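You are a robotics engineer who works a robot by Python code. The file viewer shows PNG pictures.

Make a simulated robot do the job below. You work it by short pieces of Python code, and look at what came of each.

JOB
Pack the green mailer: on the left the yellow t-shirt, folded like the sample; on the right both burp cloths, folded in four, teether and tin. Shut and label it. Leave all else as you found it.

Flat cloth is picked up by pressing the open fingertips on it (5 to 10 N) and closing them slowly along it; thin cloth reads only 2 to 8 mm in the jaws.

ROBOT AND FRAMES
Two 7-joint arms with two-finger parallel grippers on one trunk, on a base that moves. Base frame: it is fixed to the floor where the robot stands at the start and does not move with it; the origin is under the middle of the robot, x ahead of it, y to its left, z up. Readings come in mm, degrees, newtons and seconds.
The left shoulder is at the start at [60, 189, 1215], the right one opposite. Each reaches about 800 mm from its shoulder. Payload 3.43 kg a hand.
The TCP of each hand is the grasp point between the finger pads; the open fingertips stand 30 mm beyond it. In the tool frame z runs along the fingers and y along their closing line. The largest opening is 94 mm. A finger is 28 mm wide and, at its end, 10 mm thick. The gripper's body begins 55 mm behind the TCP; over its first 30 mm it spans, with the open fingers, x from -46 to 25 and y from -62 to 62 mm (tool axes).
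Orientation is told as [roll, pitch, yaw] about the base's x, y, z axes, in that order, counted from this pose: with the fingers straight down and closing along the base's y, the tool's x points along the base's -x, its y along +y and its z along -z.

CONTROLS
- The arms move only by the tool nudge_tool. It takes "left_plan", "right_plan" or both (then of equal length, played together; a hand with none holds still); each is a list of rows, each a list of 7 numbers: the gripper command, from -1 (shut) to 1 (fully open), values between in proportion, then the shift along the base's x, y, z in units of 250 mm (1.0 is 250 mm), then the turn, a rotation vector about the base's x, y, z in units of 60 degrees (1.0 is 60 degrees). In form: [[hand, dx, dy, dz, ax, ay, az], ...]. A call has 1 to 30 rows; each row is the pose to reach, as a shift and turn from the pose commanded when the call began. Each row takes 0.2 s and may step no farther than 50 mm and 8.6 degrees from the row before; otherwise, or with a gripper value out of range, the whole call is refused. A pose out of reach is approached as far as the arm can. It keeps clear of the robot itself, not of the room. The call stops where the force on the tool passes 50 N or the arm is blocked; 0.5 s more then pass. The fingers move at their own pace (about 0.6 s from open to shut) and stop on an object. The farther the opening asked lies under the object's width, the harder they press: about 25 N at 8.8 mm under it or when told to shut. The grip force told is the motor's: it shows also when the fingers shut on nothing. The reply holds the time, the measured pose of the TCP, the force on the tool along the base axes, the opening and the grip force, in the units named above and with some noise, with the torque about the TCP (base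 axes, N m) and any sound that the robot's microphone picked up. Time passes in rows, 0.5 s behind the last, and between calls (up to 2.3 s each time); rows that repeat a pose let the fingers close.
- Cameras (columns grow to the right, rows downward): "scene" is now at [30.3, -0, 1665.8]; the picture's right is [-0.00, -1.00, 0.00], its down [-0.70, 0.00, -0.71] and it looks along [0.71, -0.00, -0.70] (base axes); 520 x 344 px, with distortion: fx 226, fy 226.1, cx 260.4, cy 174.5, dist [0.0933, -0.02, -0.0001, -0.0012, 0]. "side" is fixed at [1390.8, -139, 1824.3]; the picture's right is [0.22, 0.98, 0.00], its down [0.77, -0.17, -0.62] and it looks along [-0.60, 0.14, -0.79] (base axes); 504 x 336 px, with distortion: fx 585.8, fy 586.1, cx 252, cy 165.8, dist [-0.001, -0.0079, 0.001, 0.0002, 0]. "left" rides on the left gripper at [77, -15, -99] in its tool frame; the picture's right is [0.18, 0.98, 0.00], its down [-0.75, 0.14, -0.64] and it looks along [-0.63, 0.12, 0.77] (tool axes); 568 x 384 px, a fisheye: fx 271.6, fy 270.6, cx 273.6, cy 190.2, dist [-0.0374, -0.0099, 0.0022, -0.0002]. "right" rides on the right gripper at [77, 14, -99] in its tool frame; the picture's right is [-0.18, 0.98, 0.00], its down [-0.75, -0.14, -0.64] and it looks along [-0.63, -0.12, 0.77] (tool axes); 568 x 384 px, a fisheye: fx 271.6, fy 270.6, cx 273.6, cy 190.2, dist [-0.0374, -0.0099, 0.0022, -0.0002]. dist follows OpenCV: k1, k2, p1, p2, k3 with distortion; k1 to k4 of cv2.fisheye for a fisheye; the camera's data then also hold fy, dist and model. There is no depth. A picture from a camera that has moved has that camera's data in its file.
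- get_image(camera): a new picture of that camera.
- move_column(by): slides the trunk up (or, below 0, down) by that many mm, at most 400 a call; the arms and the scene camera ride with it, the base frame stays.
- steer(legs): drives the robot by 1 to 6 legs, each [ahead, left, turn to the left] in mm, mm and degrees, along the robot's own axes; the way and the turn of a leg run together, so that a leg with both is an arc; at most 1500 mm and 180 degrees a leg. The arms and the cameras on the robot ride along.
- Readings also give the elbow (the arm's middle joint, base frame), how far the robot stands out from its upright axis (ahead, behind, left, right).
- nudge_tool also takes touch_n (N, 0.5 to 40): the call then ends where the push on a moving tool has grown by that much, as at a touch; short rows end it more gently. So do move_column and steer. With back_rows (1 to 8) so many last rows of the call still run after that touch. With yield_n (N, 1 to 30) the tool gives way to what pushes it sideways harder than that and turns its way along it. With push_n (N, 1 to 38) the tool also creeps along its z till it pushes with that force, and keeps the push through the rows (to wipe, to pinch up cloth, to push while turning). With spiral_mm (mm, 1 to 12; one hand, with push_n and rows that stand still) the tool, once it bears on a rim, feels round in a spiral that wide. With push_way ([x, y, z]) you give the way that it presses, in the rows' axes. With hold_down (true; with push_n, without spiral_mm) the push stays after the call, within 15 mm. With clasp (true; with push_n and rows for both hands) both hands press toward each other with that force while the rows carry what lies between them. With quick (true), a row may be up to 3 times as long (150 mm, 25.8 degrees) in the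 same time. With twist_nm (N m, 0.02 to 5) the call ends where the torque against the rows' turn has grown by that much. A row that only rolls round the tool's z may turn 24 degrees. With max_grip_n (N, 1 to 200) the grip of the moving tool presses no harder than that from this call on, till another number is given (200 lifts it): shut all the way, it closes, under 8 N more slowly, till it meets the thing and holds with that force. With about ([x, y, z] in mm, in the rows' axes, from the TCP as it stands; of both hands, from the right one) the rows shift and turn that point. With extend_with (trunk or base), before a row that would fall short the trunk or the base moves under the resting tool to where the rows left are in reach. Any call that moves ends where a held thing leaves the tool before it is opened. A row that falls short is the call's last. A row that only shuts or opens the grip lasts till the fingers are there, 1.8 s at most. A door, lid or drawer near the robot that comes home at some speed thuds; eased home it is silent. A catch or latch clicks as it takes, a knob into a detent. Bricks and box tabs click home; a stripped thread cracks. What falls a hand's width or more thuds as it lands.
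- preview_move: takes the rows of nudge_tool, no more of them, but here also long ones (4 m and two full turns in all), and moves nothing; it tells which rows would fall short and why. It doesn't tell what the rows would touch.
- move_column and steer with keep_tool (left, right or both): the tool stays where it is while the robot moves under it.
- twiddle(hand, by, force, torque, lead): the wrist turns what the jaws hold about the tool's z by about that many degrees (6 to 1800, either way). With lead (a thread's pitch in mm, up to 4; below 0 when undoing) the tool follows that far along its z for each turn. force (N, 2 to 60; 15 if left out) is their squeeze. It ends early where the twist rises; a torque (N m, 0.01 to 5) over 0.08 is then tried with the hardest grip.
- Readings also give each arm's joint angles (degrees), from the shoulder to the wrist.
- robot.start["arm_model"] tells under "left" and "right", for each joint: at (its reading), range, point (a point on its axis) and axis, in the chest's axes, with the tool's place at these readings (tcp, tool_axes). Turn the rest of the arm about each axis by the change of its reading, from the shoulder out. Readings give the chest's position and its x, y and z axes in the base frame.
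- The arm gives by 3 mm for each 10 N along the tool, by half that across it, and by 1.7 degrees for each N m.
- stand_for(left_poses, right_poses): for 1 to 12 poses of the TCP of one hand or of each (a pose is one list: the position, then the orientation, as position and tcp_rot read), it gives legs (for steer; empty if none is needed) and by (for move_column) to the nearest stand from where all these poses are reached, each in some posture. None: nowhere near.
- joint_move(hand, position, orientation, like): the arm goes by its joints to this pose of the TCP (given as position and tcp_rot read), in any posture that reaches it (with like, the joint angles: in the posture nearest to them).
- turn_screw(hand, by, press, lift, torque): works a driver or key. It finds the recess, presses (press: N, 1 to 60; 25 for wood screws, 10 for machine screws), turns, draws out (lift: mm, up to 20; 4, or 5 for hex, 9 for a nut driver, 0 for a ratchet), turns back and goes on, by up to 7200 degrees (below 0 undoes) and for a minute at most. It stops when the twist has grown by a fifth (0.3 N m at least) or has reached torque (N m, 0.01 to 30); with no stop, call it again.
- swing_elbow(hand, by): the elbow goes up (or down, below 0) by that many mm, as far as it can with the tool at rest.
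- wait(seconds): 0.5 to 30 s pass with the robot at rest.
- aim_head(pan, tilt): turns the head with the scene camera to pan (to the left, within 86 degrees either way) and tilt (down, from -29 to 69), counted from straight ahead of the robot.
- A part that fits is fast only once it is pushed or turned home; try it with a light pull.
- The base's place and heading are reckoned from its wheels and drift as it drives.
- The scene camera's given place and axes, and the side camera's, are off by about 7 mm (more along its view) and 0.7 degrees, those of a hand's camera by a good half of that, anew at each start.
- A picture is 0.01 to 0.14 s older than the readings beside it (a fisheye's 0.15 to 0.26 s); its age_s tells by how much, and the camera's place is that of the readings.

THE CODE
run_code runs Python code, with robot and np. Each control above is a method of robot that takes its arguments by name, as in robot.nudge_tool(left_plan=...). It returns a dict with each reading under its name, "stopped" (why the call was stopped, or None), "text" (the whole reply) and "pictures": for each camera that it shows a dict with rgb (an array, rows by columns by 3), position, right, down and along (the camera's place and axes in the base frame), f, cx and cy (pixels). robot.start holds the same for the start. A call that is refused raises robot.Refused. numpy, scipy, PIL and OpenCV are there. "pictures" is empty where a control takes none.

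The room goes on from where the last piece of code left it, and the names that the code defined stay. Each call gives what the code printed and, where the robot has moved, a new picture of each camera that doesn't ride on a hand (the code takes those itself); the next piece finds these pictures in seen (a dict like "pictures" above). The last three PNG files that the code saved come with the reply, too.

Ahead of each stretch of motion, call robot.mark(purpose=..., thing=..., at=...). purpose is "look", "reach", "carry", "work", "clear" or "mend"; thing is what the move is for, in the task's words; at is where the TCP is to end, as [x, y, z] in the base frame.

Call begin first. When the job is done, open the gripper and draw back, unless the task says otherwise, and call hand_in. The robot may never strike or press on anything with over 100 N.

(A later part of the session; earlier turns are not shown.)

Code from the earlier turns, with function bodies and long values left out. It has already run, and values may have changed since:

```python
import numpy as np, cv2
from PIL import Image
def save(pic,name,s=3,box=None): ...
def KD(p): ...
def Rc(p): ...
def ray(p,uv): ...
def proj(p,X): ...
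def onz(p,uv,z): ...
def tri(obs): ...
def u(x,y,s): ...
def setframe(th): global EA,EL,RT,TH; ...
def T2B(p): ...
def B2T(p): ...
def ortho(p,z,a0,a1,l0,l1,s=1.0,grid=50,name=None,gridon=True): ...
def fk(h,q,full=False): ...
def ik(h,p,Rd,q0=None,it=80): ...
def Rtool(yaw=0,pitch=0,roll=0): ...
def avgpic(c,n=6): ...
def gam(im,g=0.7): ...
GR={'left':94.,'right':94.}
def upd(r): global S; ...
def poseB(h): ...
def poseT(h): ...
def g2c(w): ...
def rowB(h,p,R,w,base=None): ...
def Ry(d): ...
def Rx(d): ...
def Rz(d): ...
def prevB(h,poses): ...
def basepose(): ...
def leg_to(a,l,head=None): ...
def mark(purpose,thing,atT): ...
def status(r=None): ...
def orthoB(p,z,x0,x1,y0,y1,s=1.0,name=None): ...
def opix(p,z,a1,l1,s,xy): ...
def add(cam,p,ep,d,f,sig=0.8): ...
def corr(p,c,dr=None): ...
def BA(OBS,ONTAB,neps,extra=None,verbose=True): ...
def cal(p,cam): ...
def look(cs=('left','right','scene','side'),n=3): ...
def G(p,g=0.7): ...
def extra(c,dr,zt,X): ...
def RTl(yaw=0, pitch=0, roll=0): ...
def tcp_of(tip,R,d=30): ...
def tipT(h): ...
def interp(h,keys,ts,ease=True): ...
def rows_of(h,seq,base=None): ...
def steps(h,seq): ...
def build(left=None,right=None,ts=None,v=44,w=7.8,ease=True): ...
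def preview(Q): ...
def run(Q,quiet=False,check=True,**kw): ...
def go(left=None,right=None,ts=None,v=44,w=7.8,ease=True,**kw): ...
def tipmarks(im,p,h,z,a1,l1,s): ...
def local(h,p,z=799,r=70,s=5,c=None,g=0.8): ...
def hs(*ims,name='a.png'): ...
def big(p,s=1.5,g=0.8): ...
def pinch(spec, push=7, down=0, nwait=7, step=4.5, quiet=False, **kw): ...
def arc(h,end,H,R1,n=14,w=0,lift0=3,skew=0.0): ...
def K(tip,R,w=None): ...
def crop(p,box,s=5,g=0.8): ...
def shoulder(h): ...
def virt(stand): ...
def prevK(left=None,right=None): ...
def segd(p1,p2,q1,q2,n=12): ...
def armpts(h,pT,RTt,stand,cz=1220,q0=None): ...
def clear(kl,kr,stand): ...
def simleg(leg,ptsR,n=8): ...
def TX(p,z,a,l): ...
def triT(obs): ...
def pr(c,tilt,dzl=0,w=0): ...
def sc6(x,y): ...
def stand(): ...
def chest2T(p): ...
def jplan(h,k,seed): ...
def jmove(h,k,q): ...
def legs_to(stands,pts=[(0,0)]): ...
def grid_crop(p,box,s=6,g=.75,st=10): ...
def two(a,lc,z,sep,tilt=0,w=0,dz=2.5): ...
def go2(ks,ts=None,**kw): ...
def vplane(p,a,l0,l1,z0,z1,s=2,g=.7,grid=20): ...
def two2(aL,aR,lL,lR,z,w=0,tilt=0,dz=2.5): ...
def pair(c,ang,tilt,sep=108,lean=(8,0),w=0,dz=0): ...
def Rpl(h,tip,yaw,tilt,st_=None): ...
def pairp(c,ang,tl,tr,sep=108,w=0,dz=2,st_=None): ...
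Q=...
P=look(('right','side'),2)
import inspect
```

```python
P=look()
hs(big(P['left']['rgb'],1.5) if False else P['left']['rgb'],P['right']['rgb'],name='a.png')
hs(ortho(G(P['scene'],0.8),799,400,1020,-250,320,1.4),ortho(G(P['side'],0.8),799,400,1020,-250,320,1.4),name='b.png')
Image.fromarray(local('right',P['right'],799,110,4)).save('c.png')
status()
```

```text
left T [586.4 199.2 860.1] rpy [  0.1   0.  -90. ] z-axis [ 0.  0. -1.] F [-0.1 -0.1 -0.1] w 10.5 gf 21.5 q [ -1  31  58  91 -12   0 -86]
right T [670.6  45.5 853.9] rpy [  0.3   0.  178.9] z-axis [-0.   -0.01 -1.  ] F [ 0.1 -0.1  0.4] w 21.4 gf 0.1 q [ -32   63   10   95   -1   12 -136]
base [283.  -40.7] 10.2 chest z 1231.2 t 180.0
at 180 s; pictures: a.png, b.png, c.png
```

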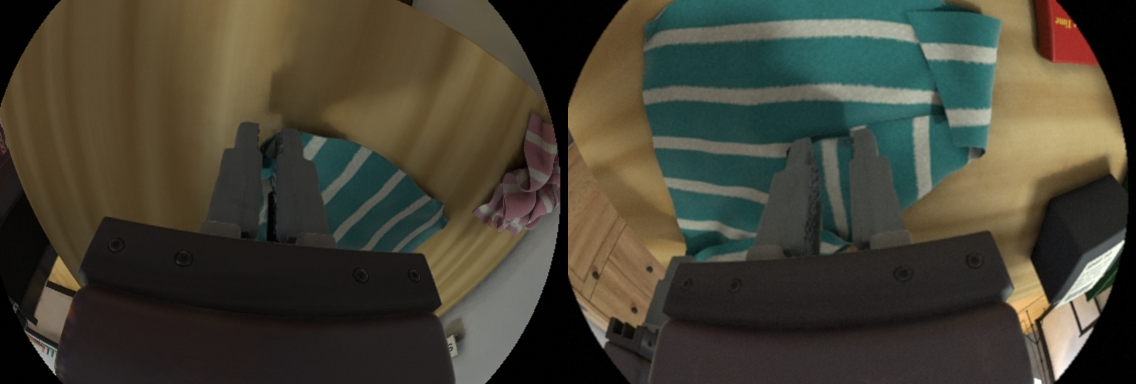

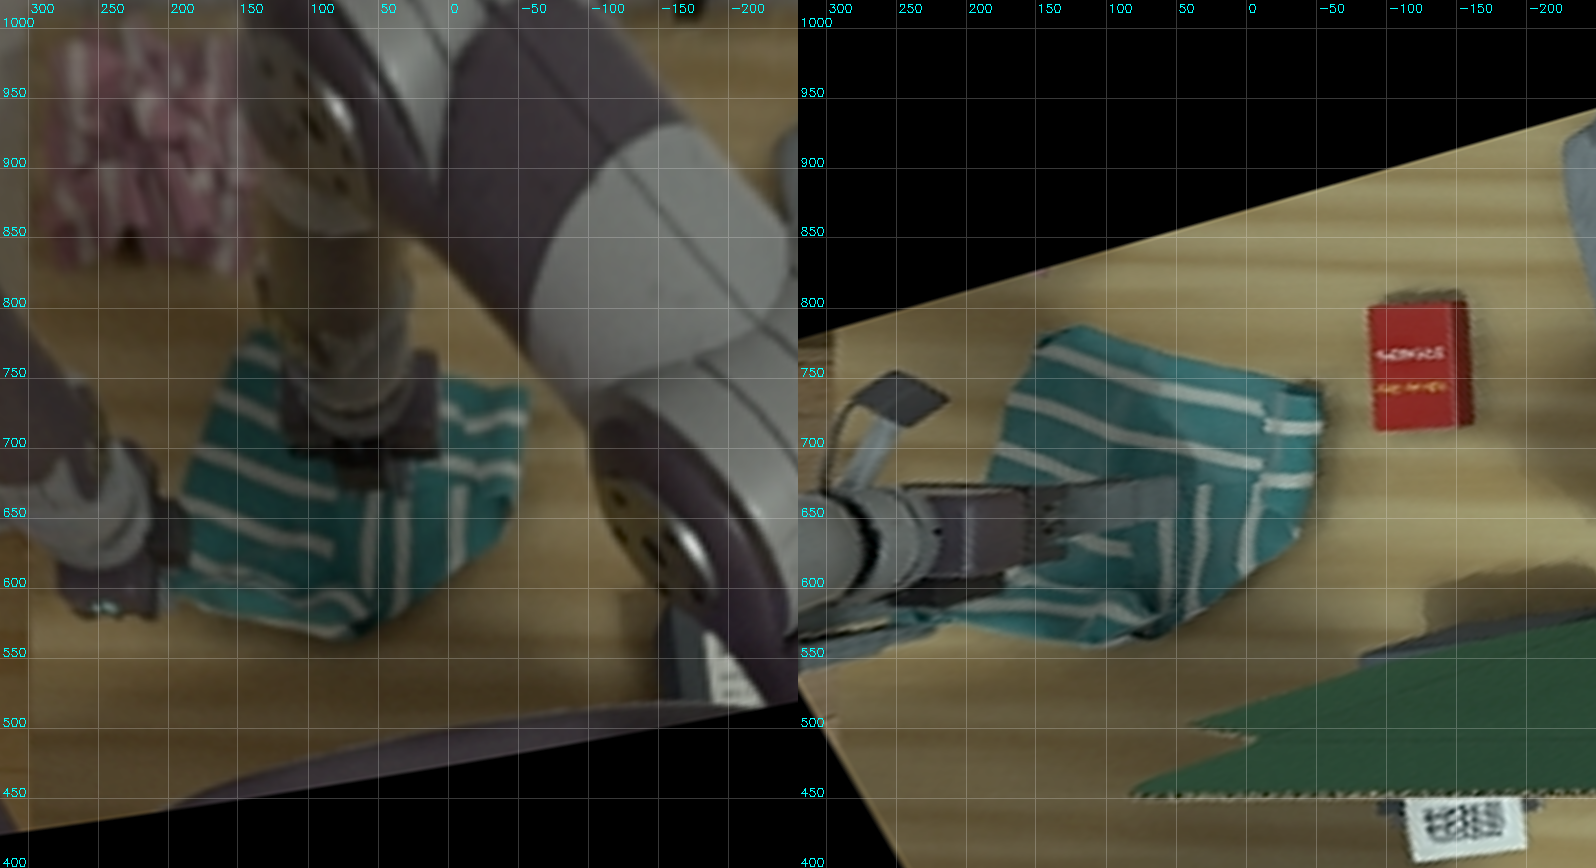

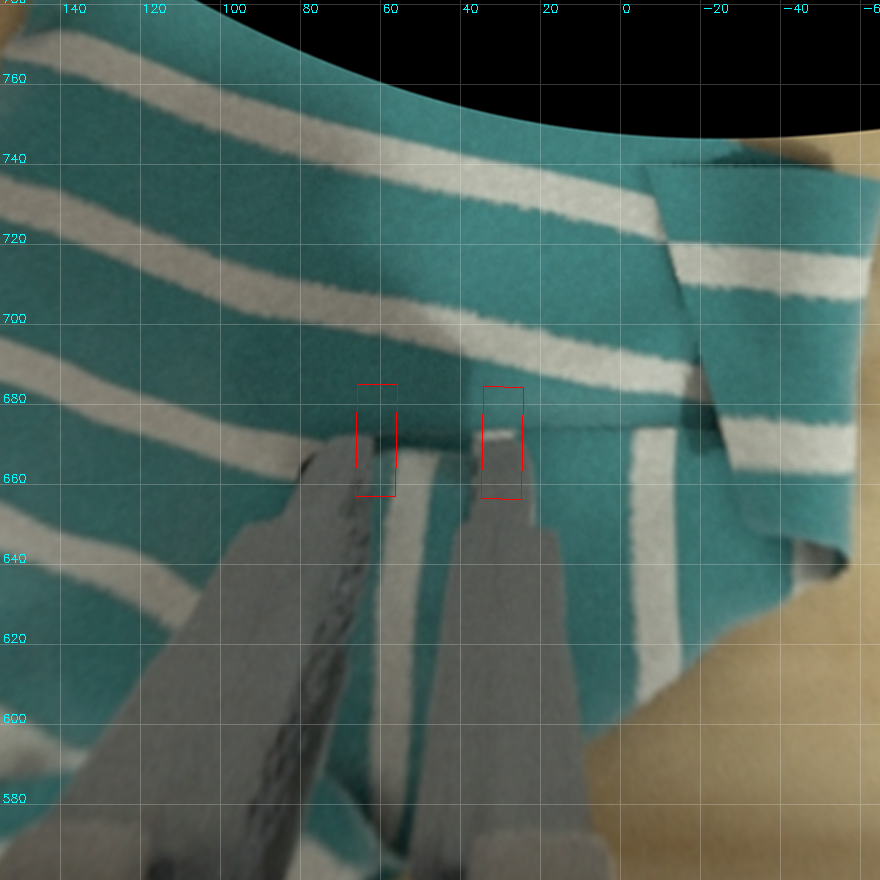

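```python
im=G(P['right'],0.7)['rgb']
Image.fromarray(cv2.resize(im[90:290,170:450],None,fx=4,fy=4,interpolation=cv2.INTER_CUBIC)).save('a.png')
hs(ortho(G(P['scene'],0.7),801,540,760,-80,220,3,grid=20),ortho(G(P['side'],0.8),801,540,760,-80,220,3,grid=20),name='b.png')
```

```text
at 180 s; pictures: a.png, b.png
```

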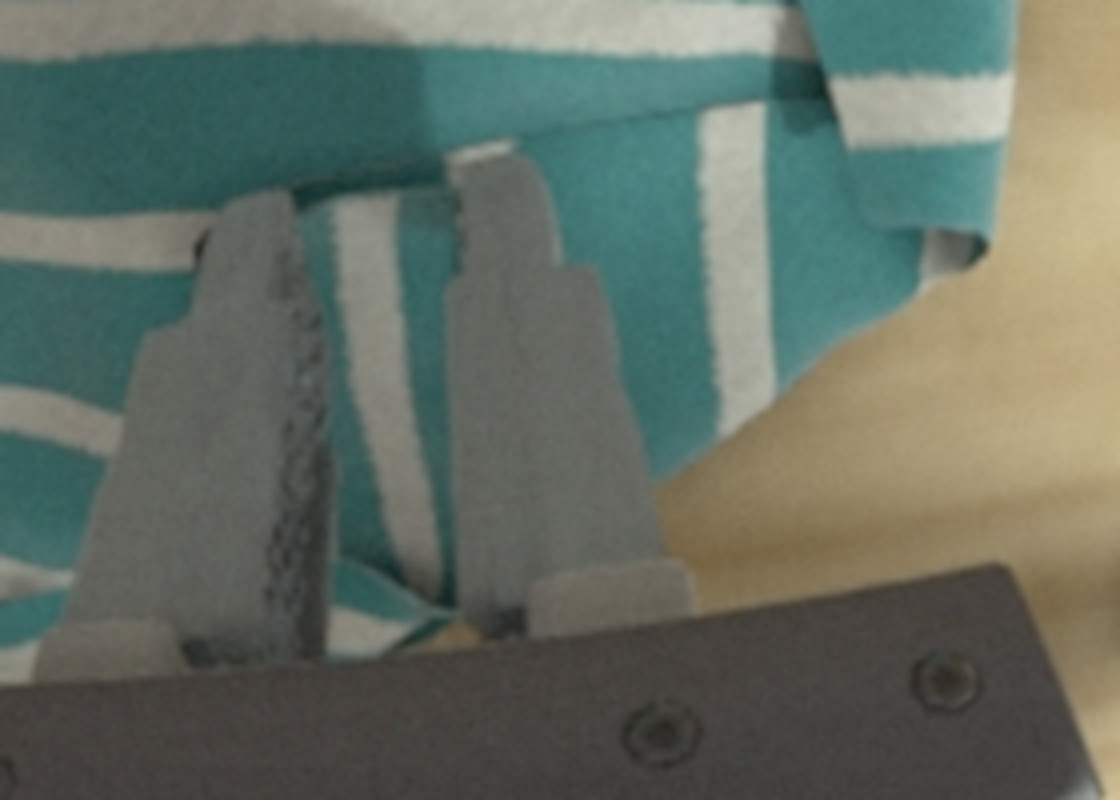

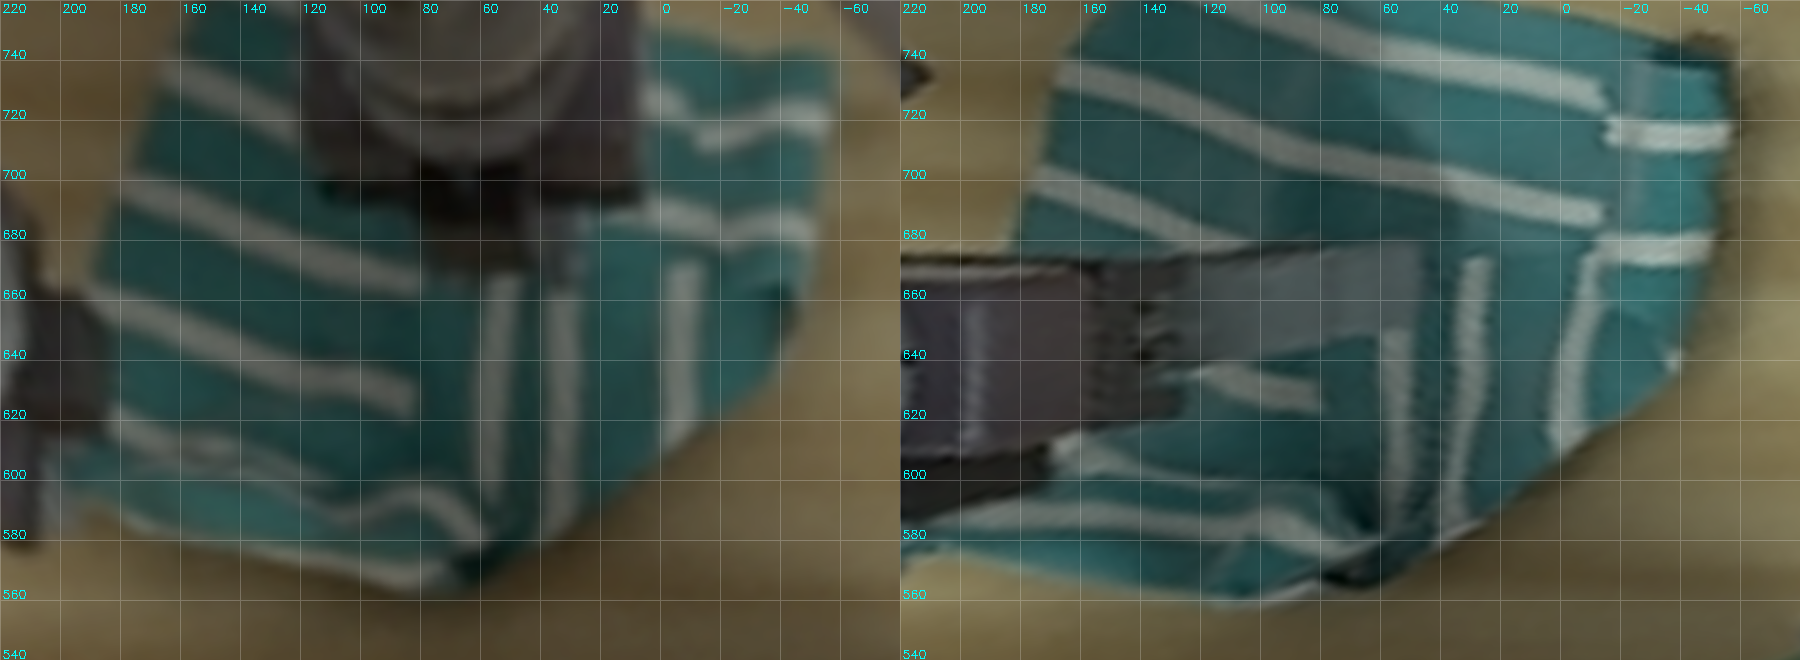

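```python
mark('mend','teal burp cloth',(657,58,832))
GR['right']=22
r=pinch({'right':((-13,12.5,0),None)},push=5,nwait=11)
P=look(('right',))
Image.fromarray(cv2.resize(G(P['right'],0.7)['rgb'][40:300,120:480],None,fx=3,fy=3,interpolation=cv2.INTER_CUBIC)).save('a.png')
print(tipT('right'))
```

```text
rows 17
  | right joints allow a turn about the tool's z of: [300.0, -40.0]
  | stops so far: 1
left T [586.3 199.  860.2] rpy [  0.2   0.  -90. ] z-axis [ 0.  0. -1.] F [-0.1  0.   0. ] w 10.5 gf 21.6 q [ -1  31  57  91 -12   0 -86]
right T [657.   57.8 832.2] rpy [-1.000e-01  3.000e-01  1.789e+02] z-axis [ 0.01  0.   -1.  ] F [ 0.4 -1.3  5.1] w 0.0 gf 20.1 q [ -34   66   10   93   -1   10 -134]
base [283.1 -40.7] 10.1 chest z 1231.2 t 184.6
[657.15558599  57.87090634 802.20045692]
at 185 s; pictures: scene, side, a.png
```

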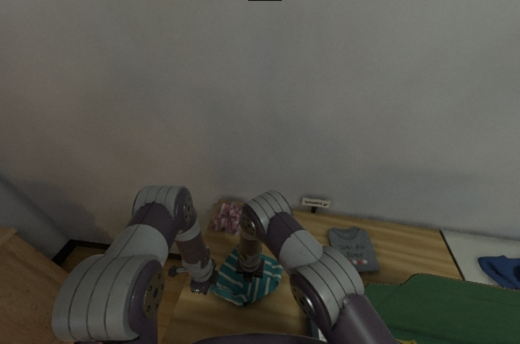

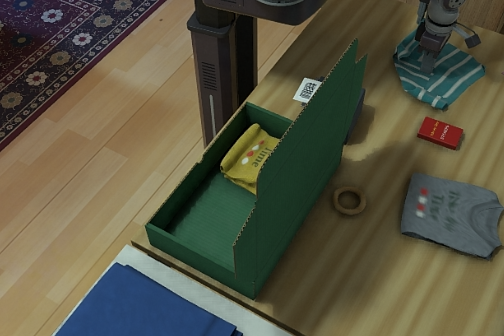

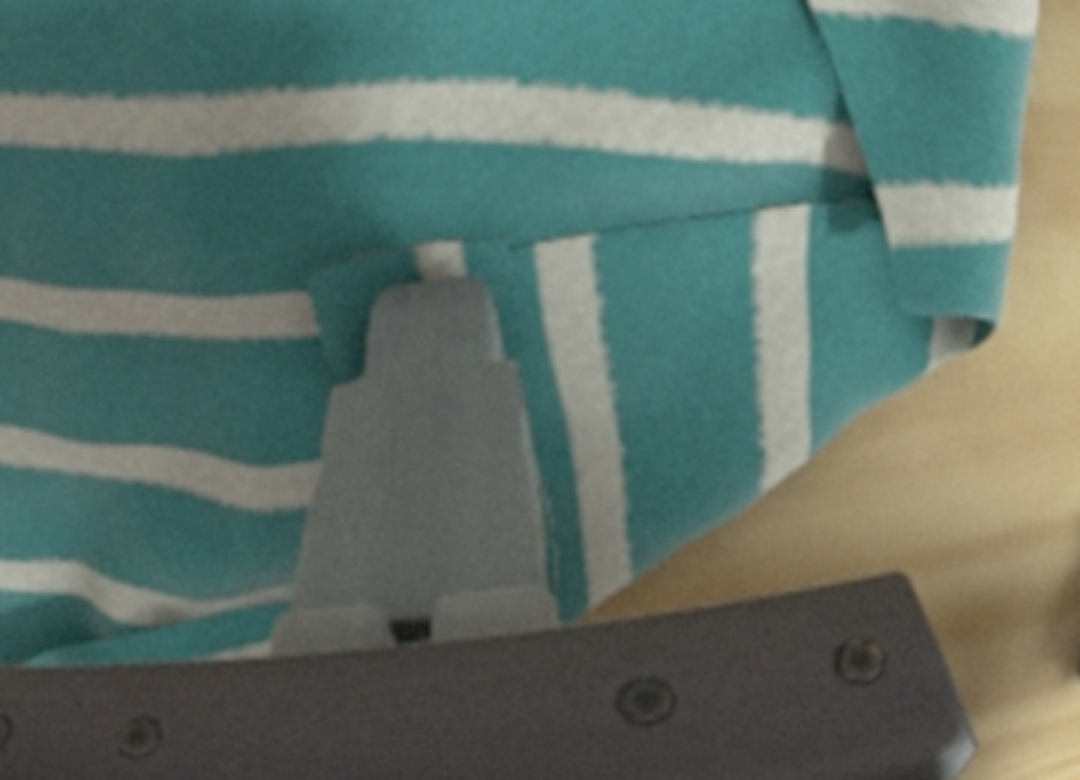

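```python
mark('mend','teal burp cloth',(656,47,832))
_,R=poseT('right')
r=go(right=[K((657,55,809),R,14),K((656,47,807),R,37)],ts=[2,2],quiet=True)
GR['right']=37
r=pinch({'right':((0,0,0),None)},push=8,nwait=6,step=3.8)
P=look(('right',))
Image.fromarray(cv2.resize(G(P['right'],0.7)['rgb'][40:300,120:480],None,fx=3,fy=3,interpolation=cv2.INTER_CUBIC)).save('a.png')
print(tipT('right'))
```

```text
rows 17
  | right joints allow a turn about the tool's z of: [300.0, -30.0]
  | stops so far: 1
left T [586.4 199.3 860.1] rpy [  0.2   0.  -90. ] z-axis [ 0.  0. -1.] F [0. 0. 0.] w 10.5 gf 22.5 q [ -1  31  57  91 -12   0 -86]
right T [657.1  48.6 832. ] rpy [ -0.2   0.2 179.3] z-axis [ 0.  0. -1.] F [-0.3  1.1  7.4] w 2.5 gf 17.6 q [ -33   66   11   94    0    9 -136]
base [283.  -40.7] 10.2 chest z 1231.3 t 197.2
[657.25489524  48.72407548 802.00036554]
at 197 s; pictures: scene, side, a.png
```

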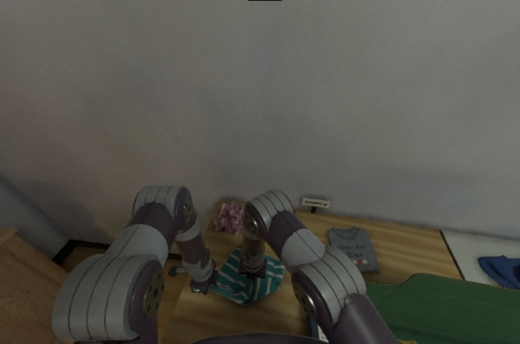

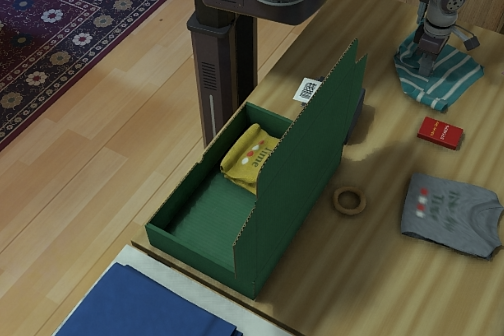

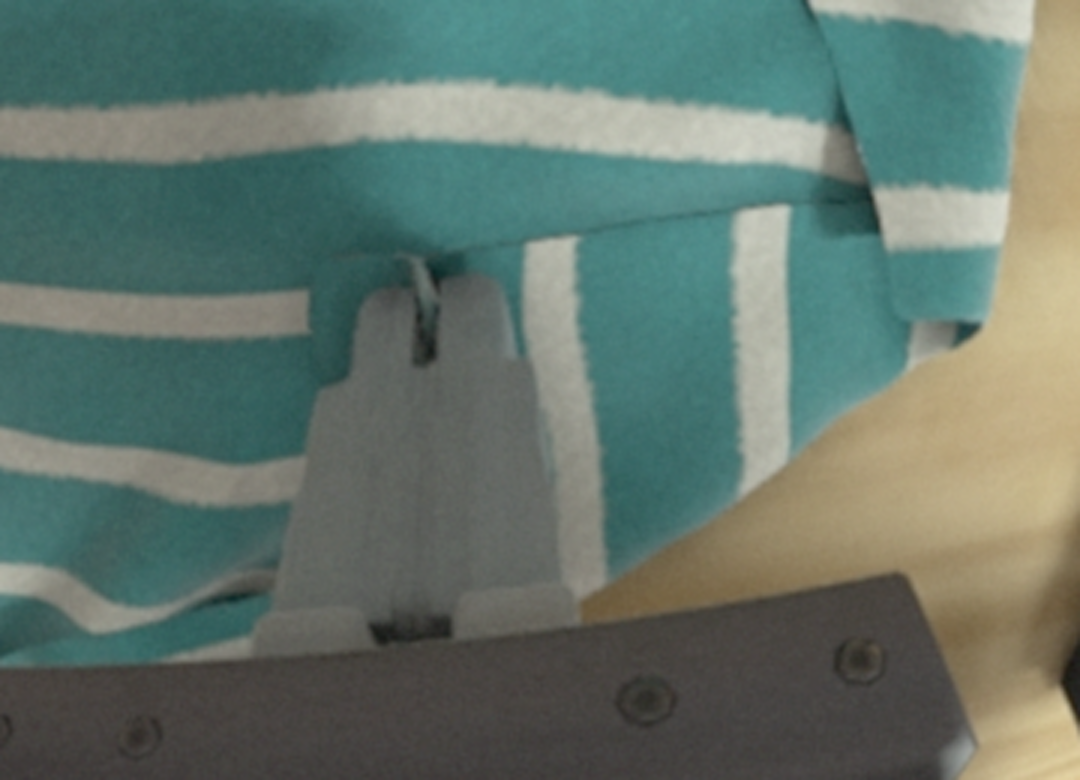

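```python
mark('mend','teal burp cloth',(545,-26,1067))
L=[K((592,198,880),RTl(-90),0),K((590,197,960),RTl(-90),0),K((545,196,1035),RTl(-90),0)]
Rr=[K((640,15,885),RTl(150),0),K((600,-20,962),RTl(110),0),K((545,-26,1037),RTl(90),0)]
Q=build(L,Rr,[5,5,5])
print(preview(Q))
print([clear(a,b,stand()) for a,b in zip(L,Rr)])
```

```text
every row is in reach
[(0, 0, 189, (np.int64(3), np.int64(3))), (0, 0, 217, (np.int64(3), np.int64(3))), (0, 0, 221, (np.int64(3), np.int64(3)))]
at 197 s; pictures: scene, side
```

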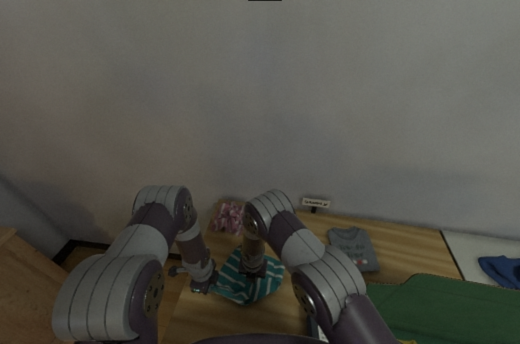

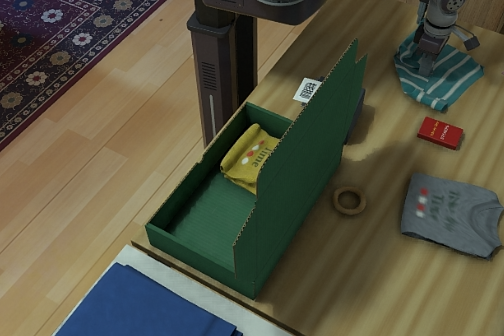

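```python
r=run(Q)
P=look()
hs(P['left']['rgb'],P['right']['rgb'],name='a.png')
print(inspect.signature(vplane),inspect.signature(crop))
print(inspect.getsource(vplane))
hs(cv2.resize(G(P['scene'],0.7)['rgb'][200:344,150:350],None,fx=4,fy=4,interpolation=cv2.INTER_CUBIC),cv2.resize(P['side']['rgb'][0:144,304:504],None,fx=4,fy=4,interpolation=cv2.INTER_CUBIC),name='b.png')
```

```text
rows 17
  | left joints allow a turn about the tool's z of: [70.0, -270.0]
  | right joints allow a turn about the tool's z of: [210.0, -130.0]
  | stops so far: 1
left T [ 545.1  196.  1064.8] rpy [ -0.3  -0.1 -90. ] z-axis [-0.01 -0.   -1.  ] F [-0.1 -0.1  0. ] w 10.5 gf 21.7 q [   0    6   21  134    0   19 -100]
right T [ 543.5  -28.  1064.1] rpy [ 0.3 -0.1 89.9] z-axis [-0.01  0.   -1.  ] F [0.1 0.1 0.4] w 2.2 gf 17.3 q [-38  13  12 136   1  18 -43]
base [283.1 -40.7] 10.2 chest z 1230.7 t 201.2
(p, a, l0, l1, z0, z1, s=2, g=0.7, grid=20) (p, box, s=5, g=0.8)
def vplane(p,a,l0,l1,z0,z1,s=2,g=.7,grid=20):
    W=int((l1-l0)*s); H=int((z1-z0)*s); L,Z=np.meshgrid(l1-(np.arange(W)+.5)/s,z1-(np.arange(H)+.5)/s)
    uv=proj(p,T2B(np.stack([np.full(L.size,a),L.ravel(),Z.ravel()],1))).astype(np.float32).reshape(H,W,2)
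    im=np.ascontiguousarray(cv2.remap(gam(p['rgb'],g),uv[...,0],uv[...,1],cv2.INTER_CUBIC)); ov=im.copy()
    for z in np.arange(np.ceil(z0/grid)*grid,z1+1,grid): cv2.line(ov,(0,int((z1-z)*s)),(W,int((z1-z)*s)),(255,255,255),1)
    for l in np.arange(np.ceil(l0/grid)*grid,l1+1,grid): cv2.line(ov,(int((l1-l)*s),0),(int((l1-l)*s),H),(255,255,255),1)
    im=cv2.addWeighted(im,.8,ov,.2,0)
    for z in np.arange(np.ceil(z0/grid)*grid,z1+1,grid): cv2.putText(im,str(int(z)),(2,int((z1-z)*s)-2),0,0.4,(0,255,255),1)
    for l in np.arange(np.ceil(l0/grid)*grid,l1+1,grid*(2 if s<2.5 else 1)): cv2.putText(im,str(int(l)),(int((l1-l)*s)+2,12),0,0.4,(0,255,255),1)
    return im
at 202 s; pictures: scene, side, a.png, b.png
```

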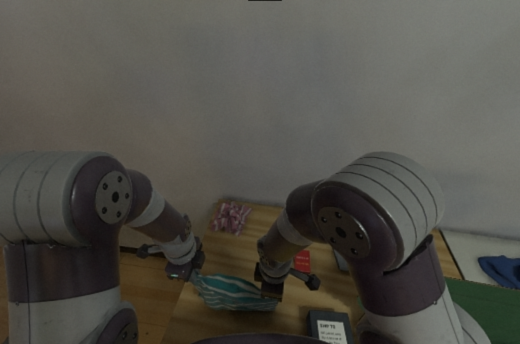

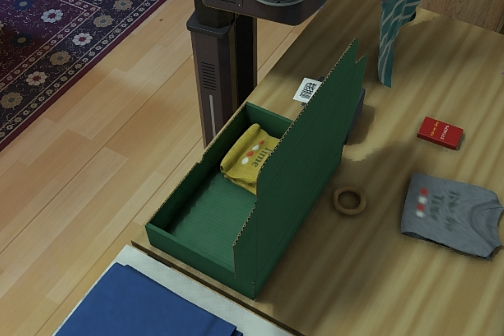

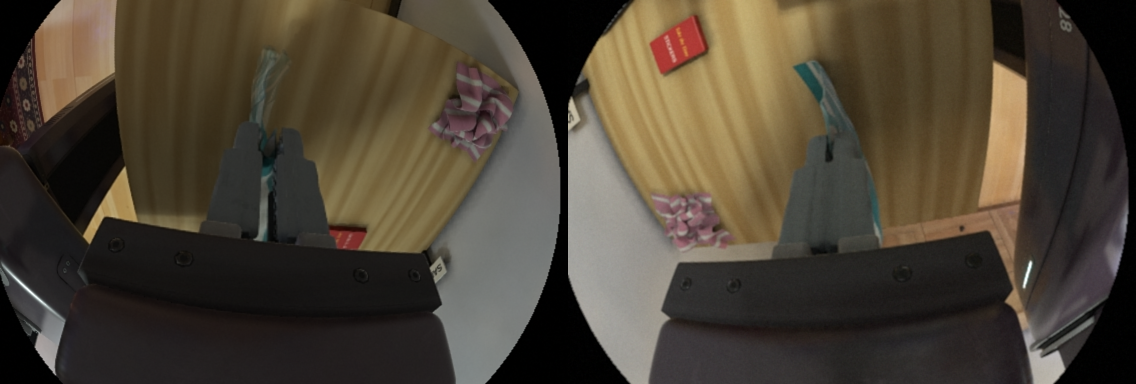

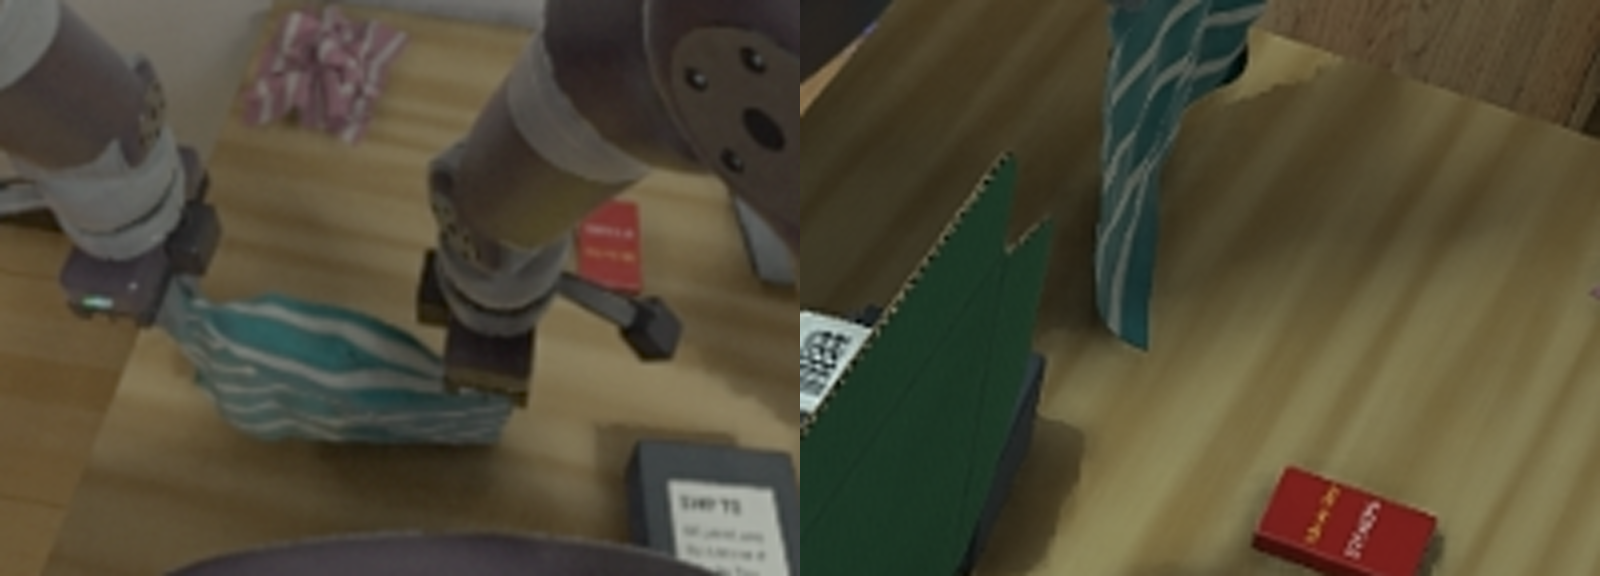

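```python
print(triT([(P['side'],(390.7,87.3)),(P['right'],(226,66))]))
hs(crop(P['left'],(220,20,340,180),5),crop(P['right'],(190,30,310,190),5),name='a.png')
Image.fromarray(vplane(P['scene'],548,-100,260,780,1060,3)).save('b.png')
```

```text
(array([603. , -34. , 789.9]), array([1.2, 1.2]))
at 202 s; pictures: a.png, b.png
```

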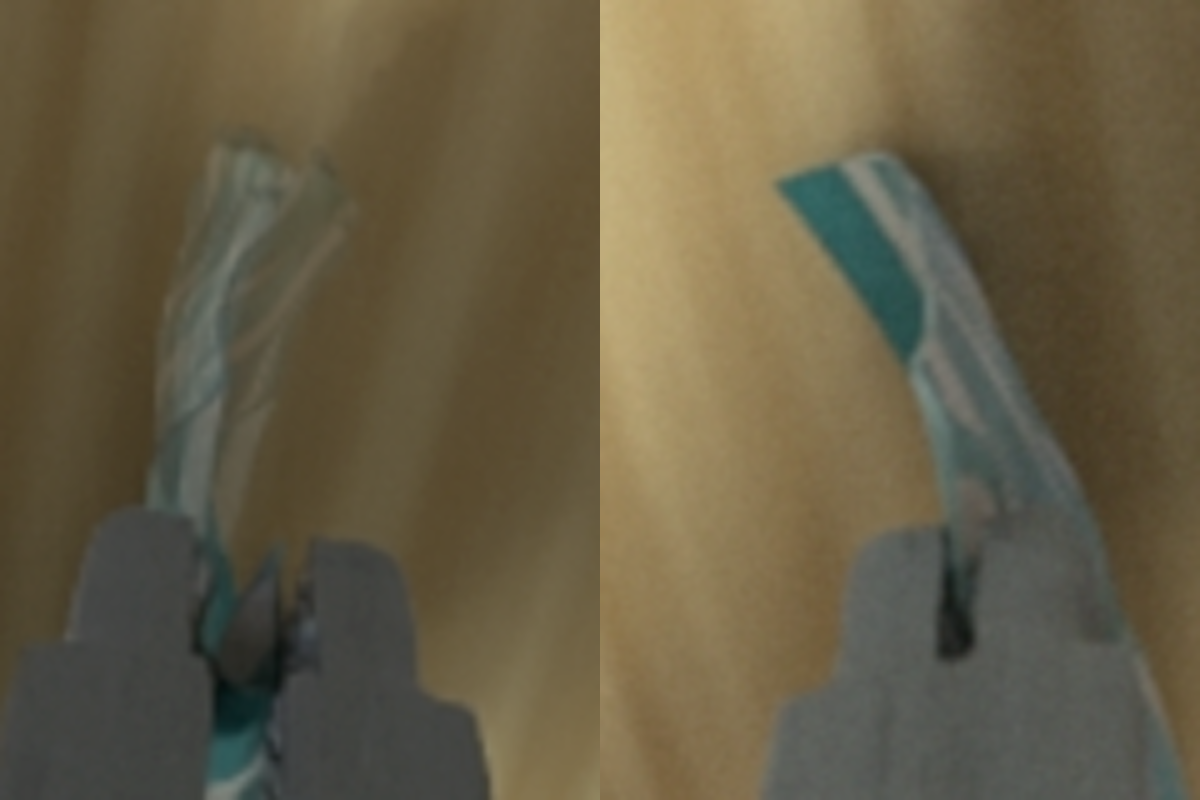

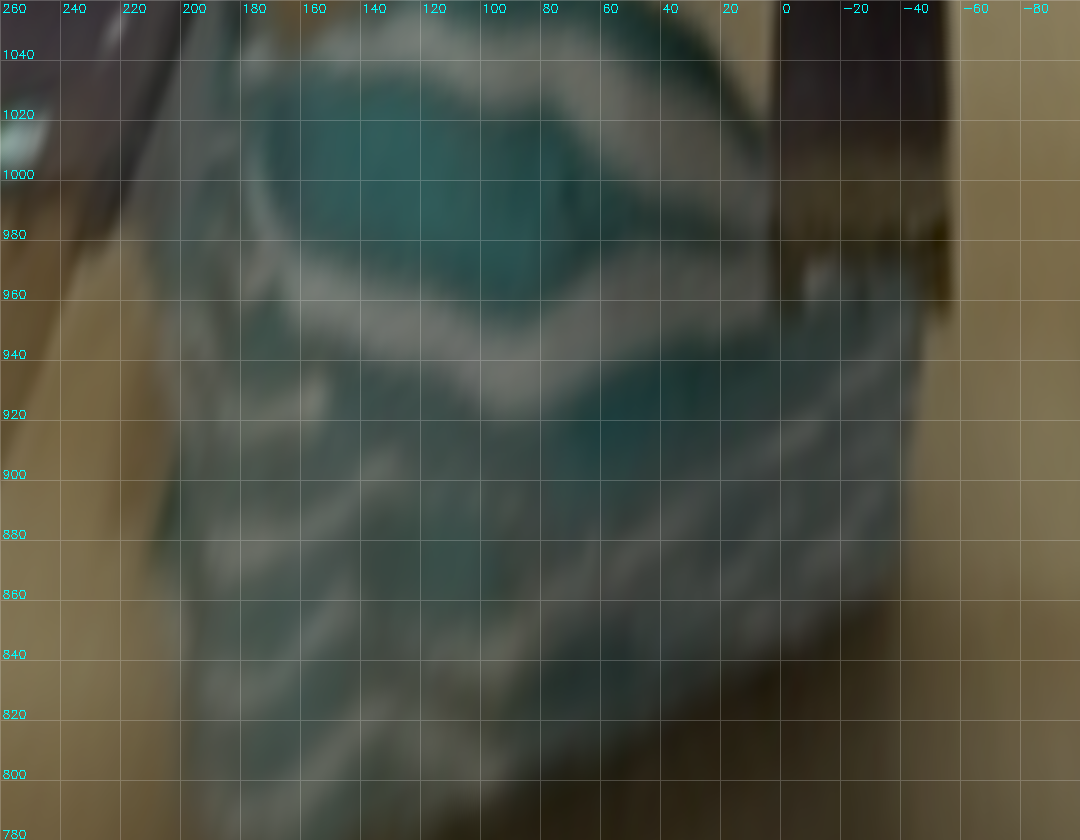

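```python
def lplane(p,l,a0,a1,z0,z1,s=2,g=.7,grid=20):
    W=int((a1-a0)*s); H=int((z1-z0)*s); A,Z=np.meshgrid(a0+(np.arange(W)+.5)/s,z1-(np.arange(H)+.5)/s)
    uv=proj(p,T2B(np.stack([A.ravel(),np.full(A.size,l),Z.ravel()],1))).astype(np.float32).reshape(H,W,2)
    im=np.ascontiguousarray(cv2.remap(gam(p['rgb'],g),uv[...,0],uv[...,1],cv2.INTER_CUBIC)); ov=im.copy()
    for z in np.arange(np.ceil(z0/grid)*grid,z1+1,grid): cv2.line(ov,(0,int((z1-z)*s)),(W,int((z1-z)*s)),(255,255,255),1)
    for a in np.arange(np.ceil(a0/grid)*grid,a1+1,grid): cv2.line(ov,(int((a-a0)*s),0),(int((a-a0)*s),H),(255,255,255),1)
    im=cv2.addWeighted(im,.8,ov,.2,0)
    for z in np.arange(np.ceil(z0/grid)*grid,z1+1,grid): cv2.putText(im,str(int(z)),(2,int((z1-z)*s)-2),0,0.4,(0,255,255),1)
    for a in np.arange(np.ceil(a0/grid)*grid,a1+1,grid*(2 if s<2.5 else 1)): cv2.putText(im,str(int(a)),(int((a-a0)*s)+2,12),0,0.4,(0,255,255),1)
    return im
P=look(n=6)
hs(lplane(P['side'],-42,480,680,780,1060,3),lplane(P['right'],-42,480,680,780,1060,3),name='a.png')
hs(crop(P['side'],(360,0,440,100),9,0.7),crop(P['scene'],(180,250,300,330),9,0.6),name='b.png')
```

```text
at 202 s; pictures: a.png, b.png
```

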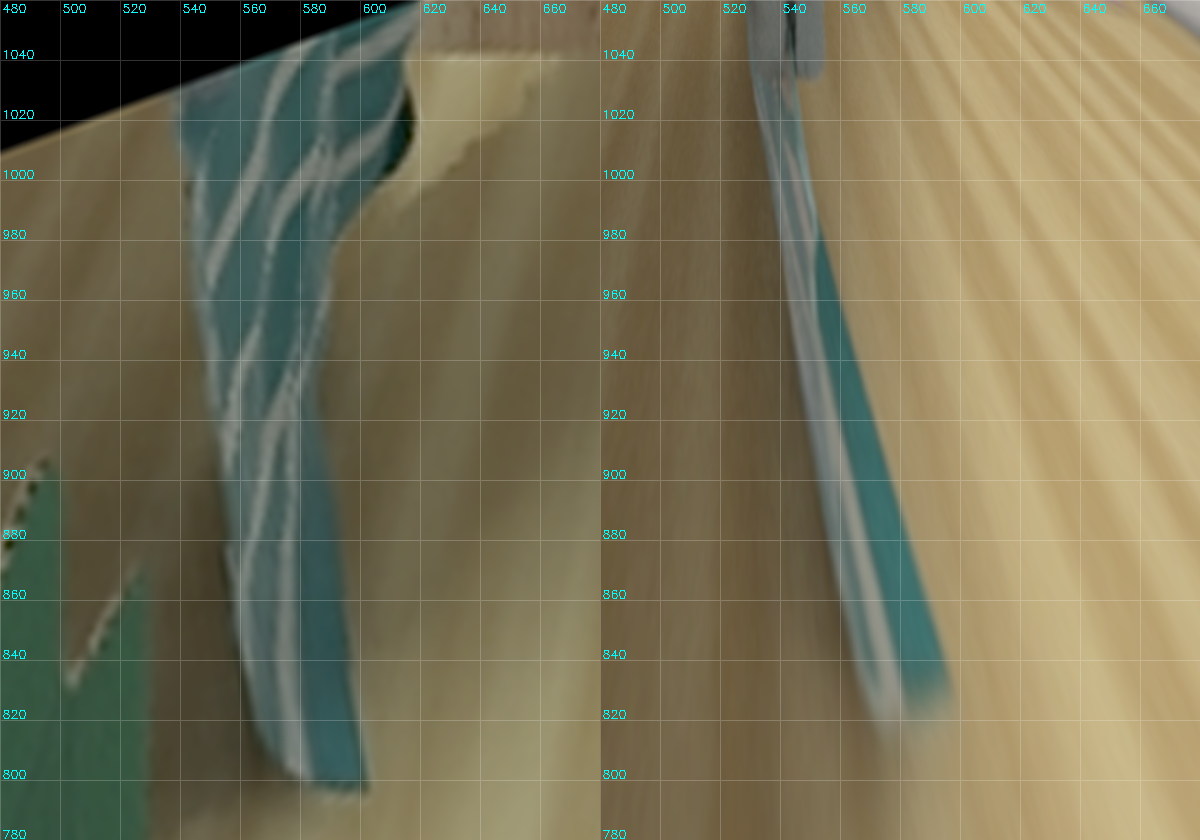

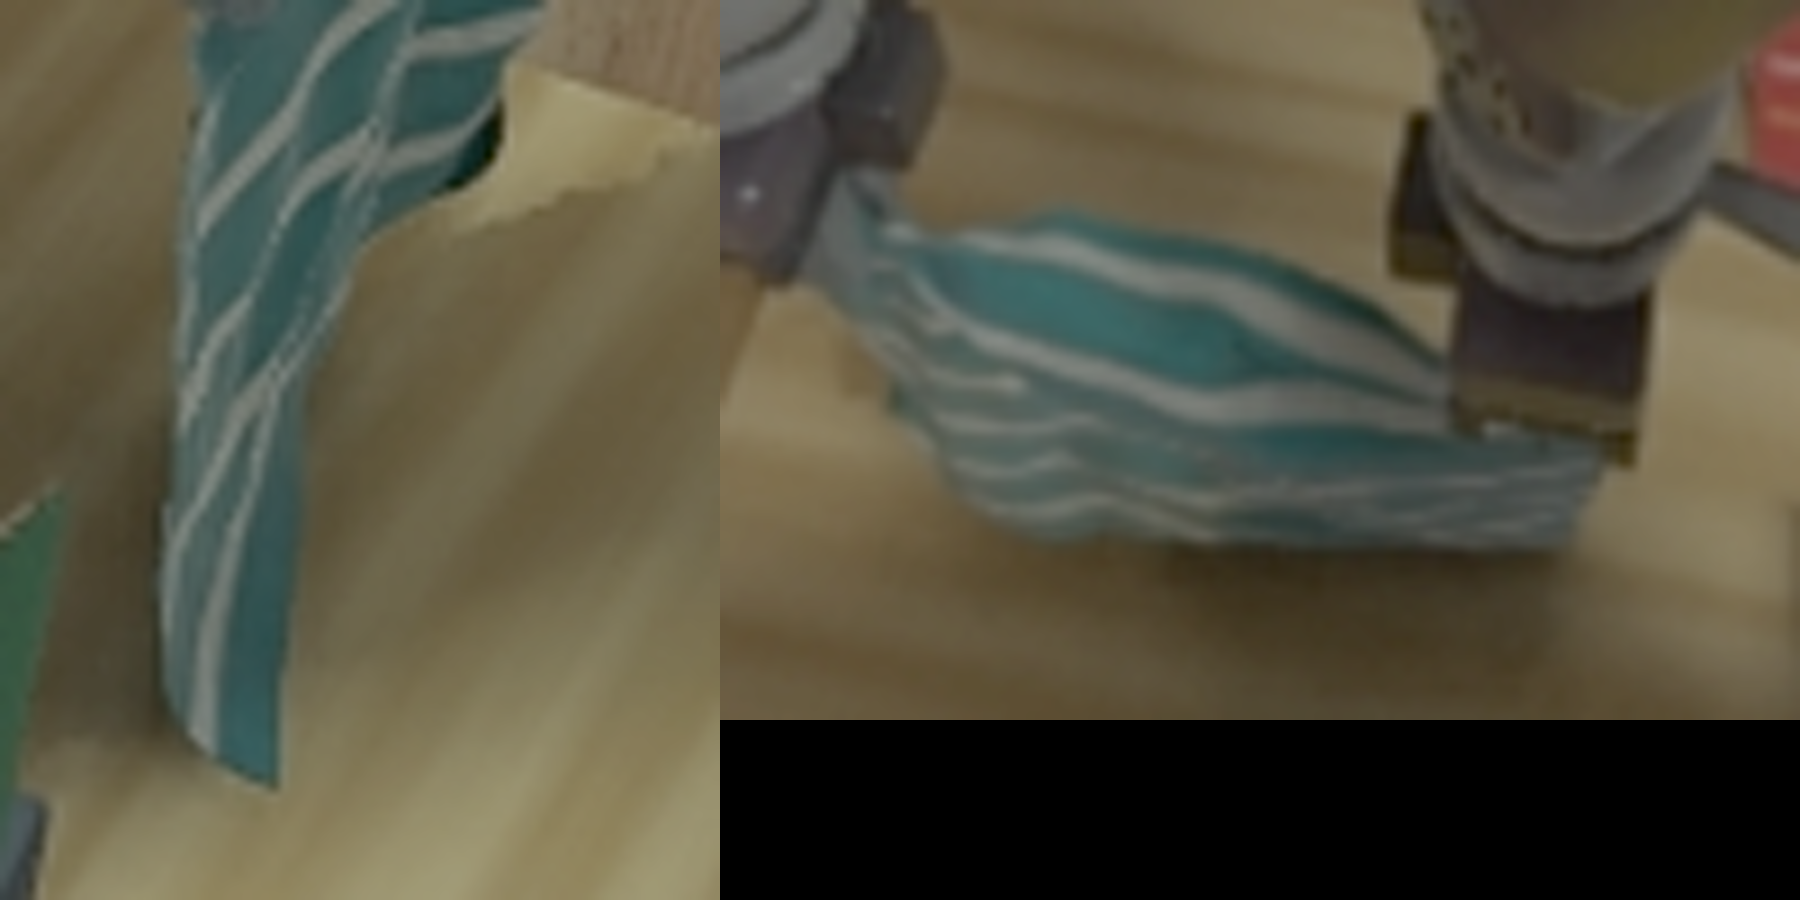

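```python
mark('work','teal burp cloth',(700,-34,1105))
L=[K((580,200,1052),RTl(-90),0),K((700,203,1048),RTl(-90),0)]
Rr=[K((580,-32,1075),RTl(90),0),K((700,-33,1080),RTl(90),0)]
r=go(L,Rr,[3,5])
robot.wait(seconds=0.5) if False else None
P=look(n=4)
hs(P['left']['rgb'],P['right']['rgb'],name='a.png')
hs(crop(P['side'],(390,0,504,130),7,0.7),crop(P['scene'],(170,210,310,320),8,0.6),name='b.png')
```

```text
rows 8
  | left joints allow a turn about the tool's z of: [70.0, -270.0]
  | right joints allow a turn about the tool's z of: [230.0, -110.0]
  | stops so far: 1
left T [ 699.7  203.3 1078. ] rpy [  0.1  -0.1 -90.1] z-axis [ 0. -0. -1.] F [-0.4 -0.1 -0.5] w 10.5 gf 22.0 q [ -3  27  12 103   0  38 -97]
right T [ 701.1  -33.4 1110.1] rpy [-0.2  0.1 90.1] z-axis [ 0. -0. -1.] F [-0.3  0.   0.3] w 2.2 gf 16.9 q [-19  24   4 112   0  40 -60]
base [283.  -40.7] 10.2 chest z 1230.8 t 204.3
at 208 s; pictures: scene, side, a.png, b.png
```

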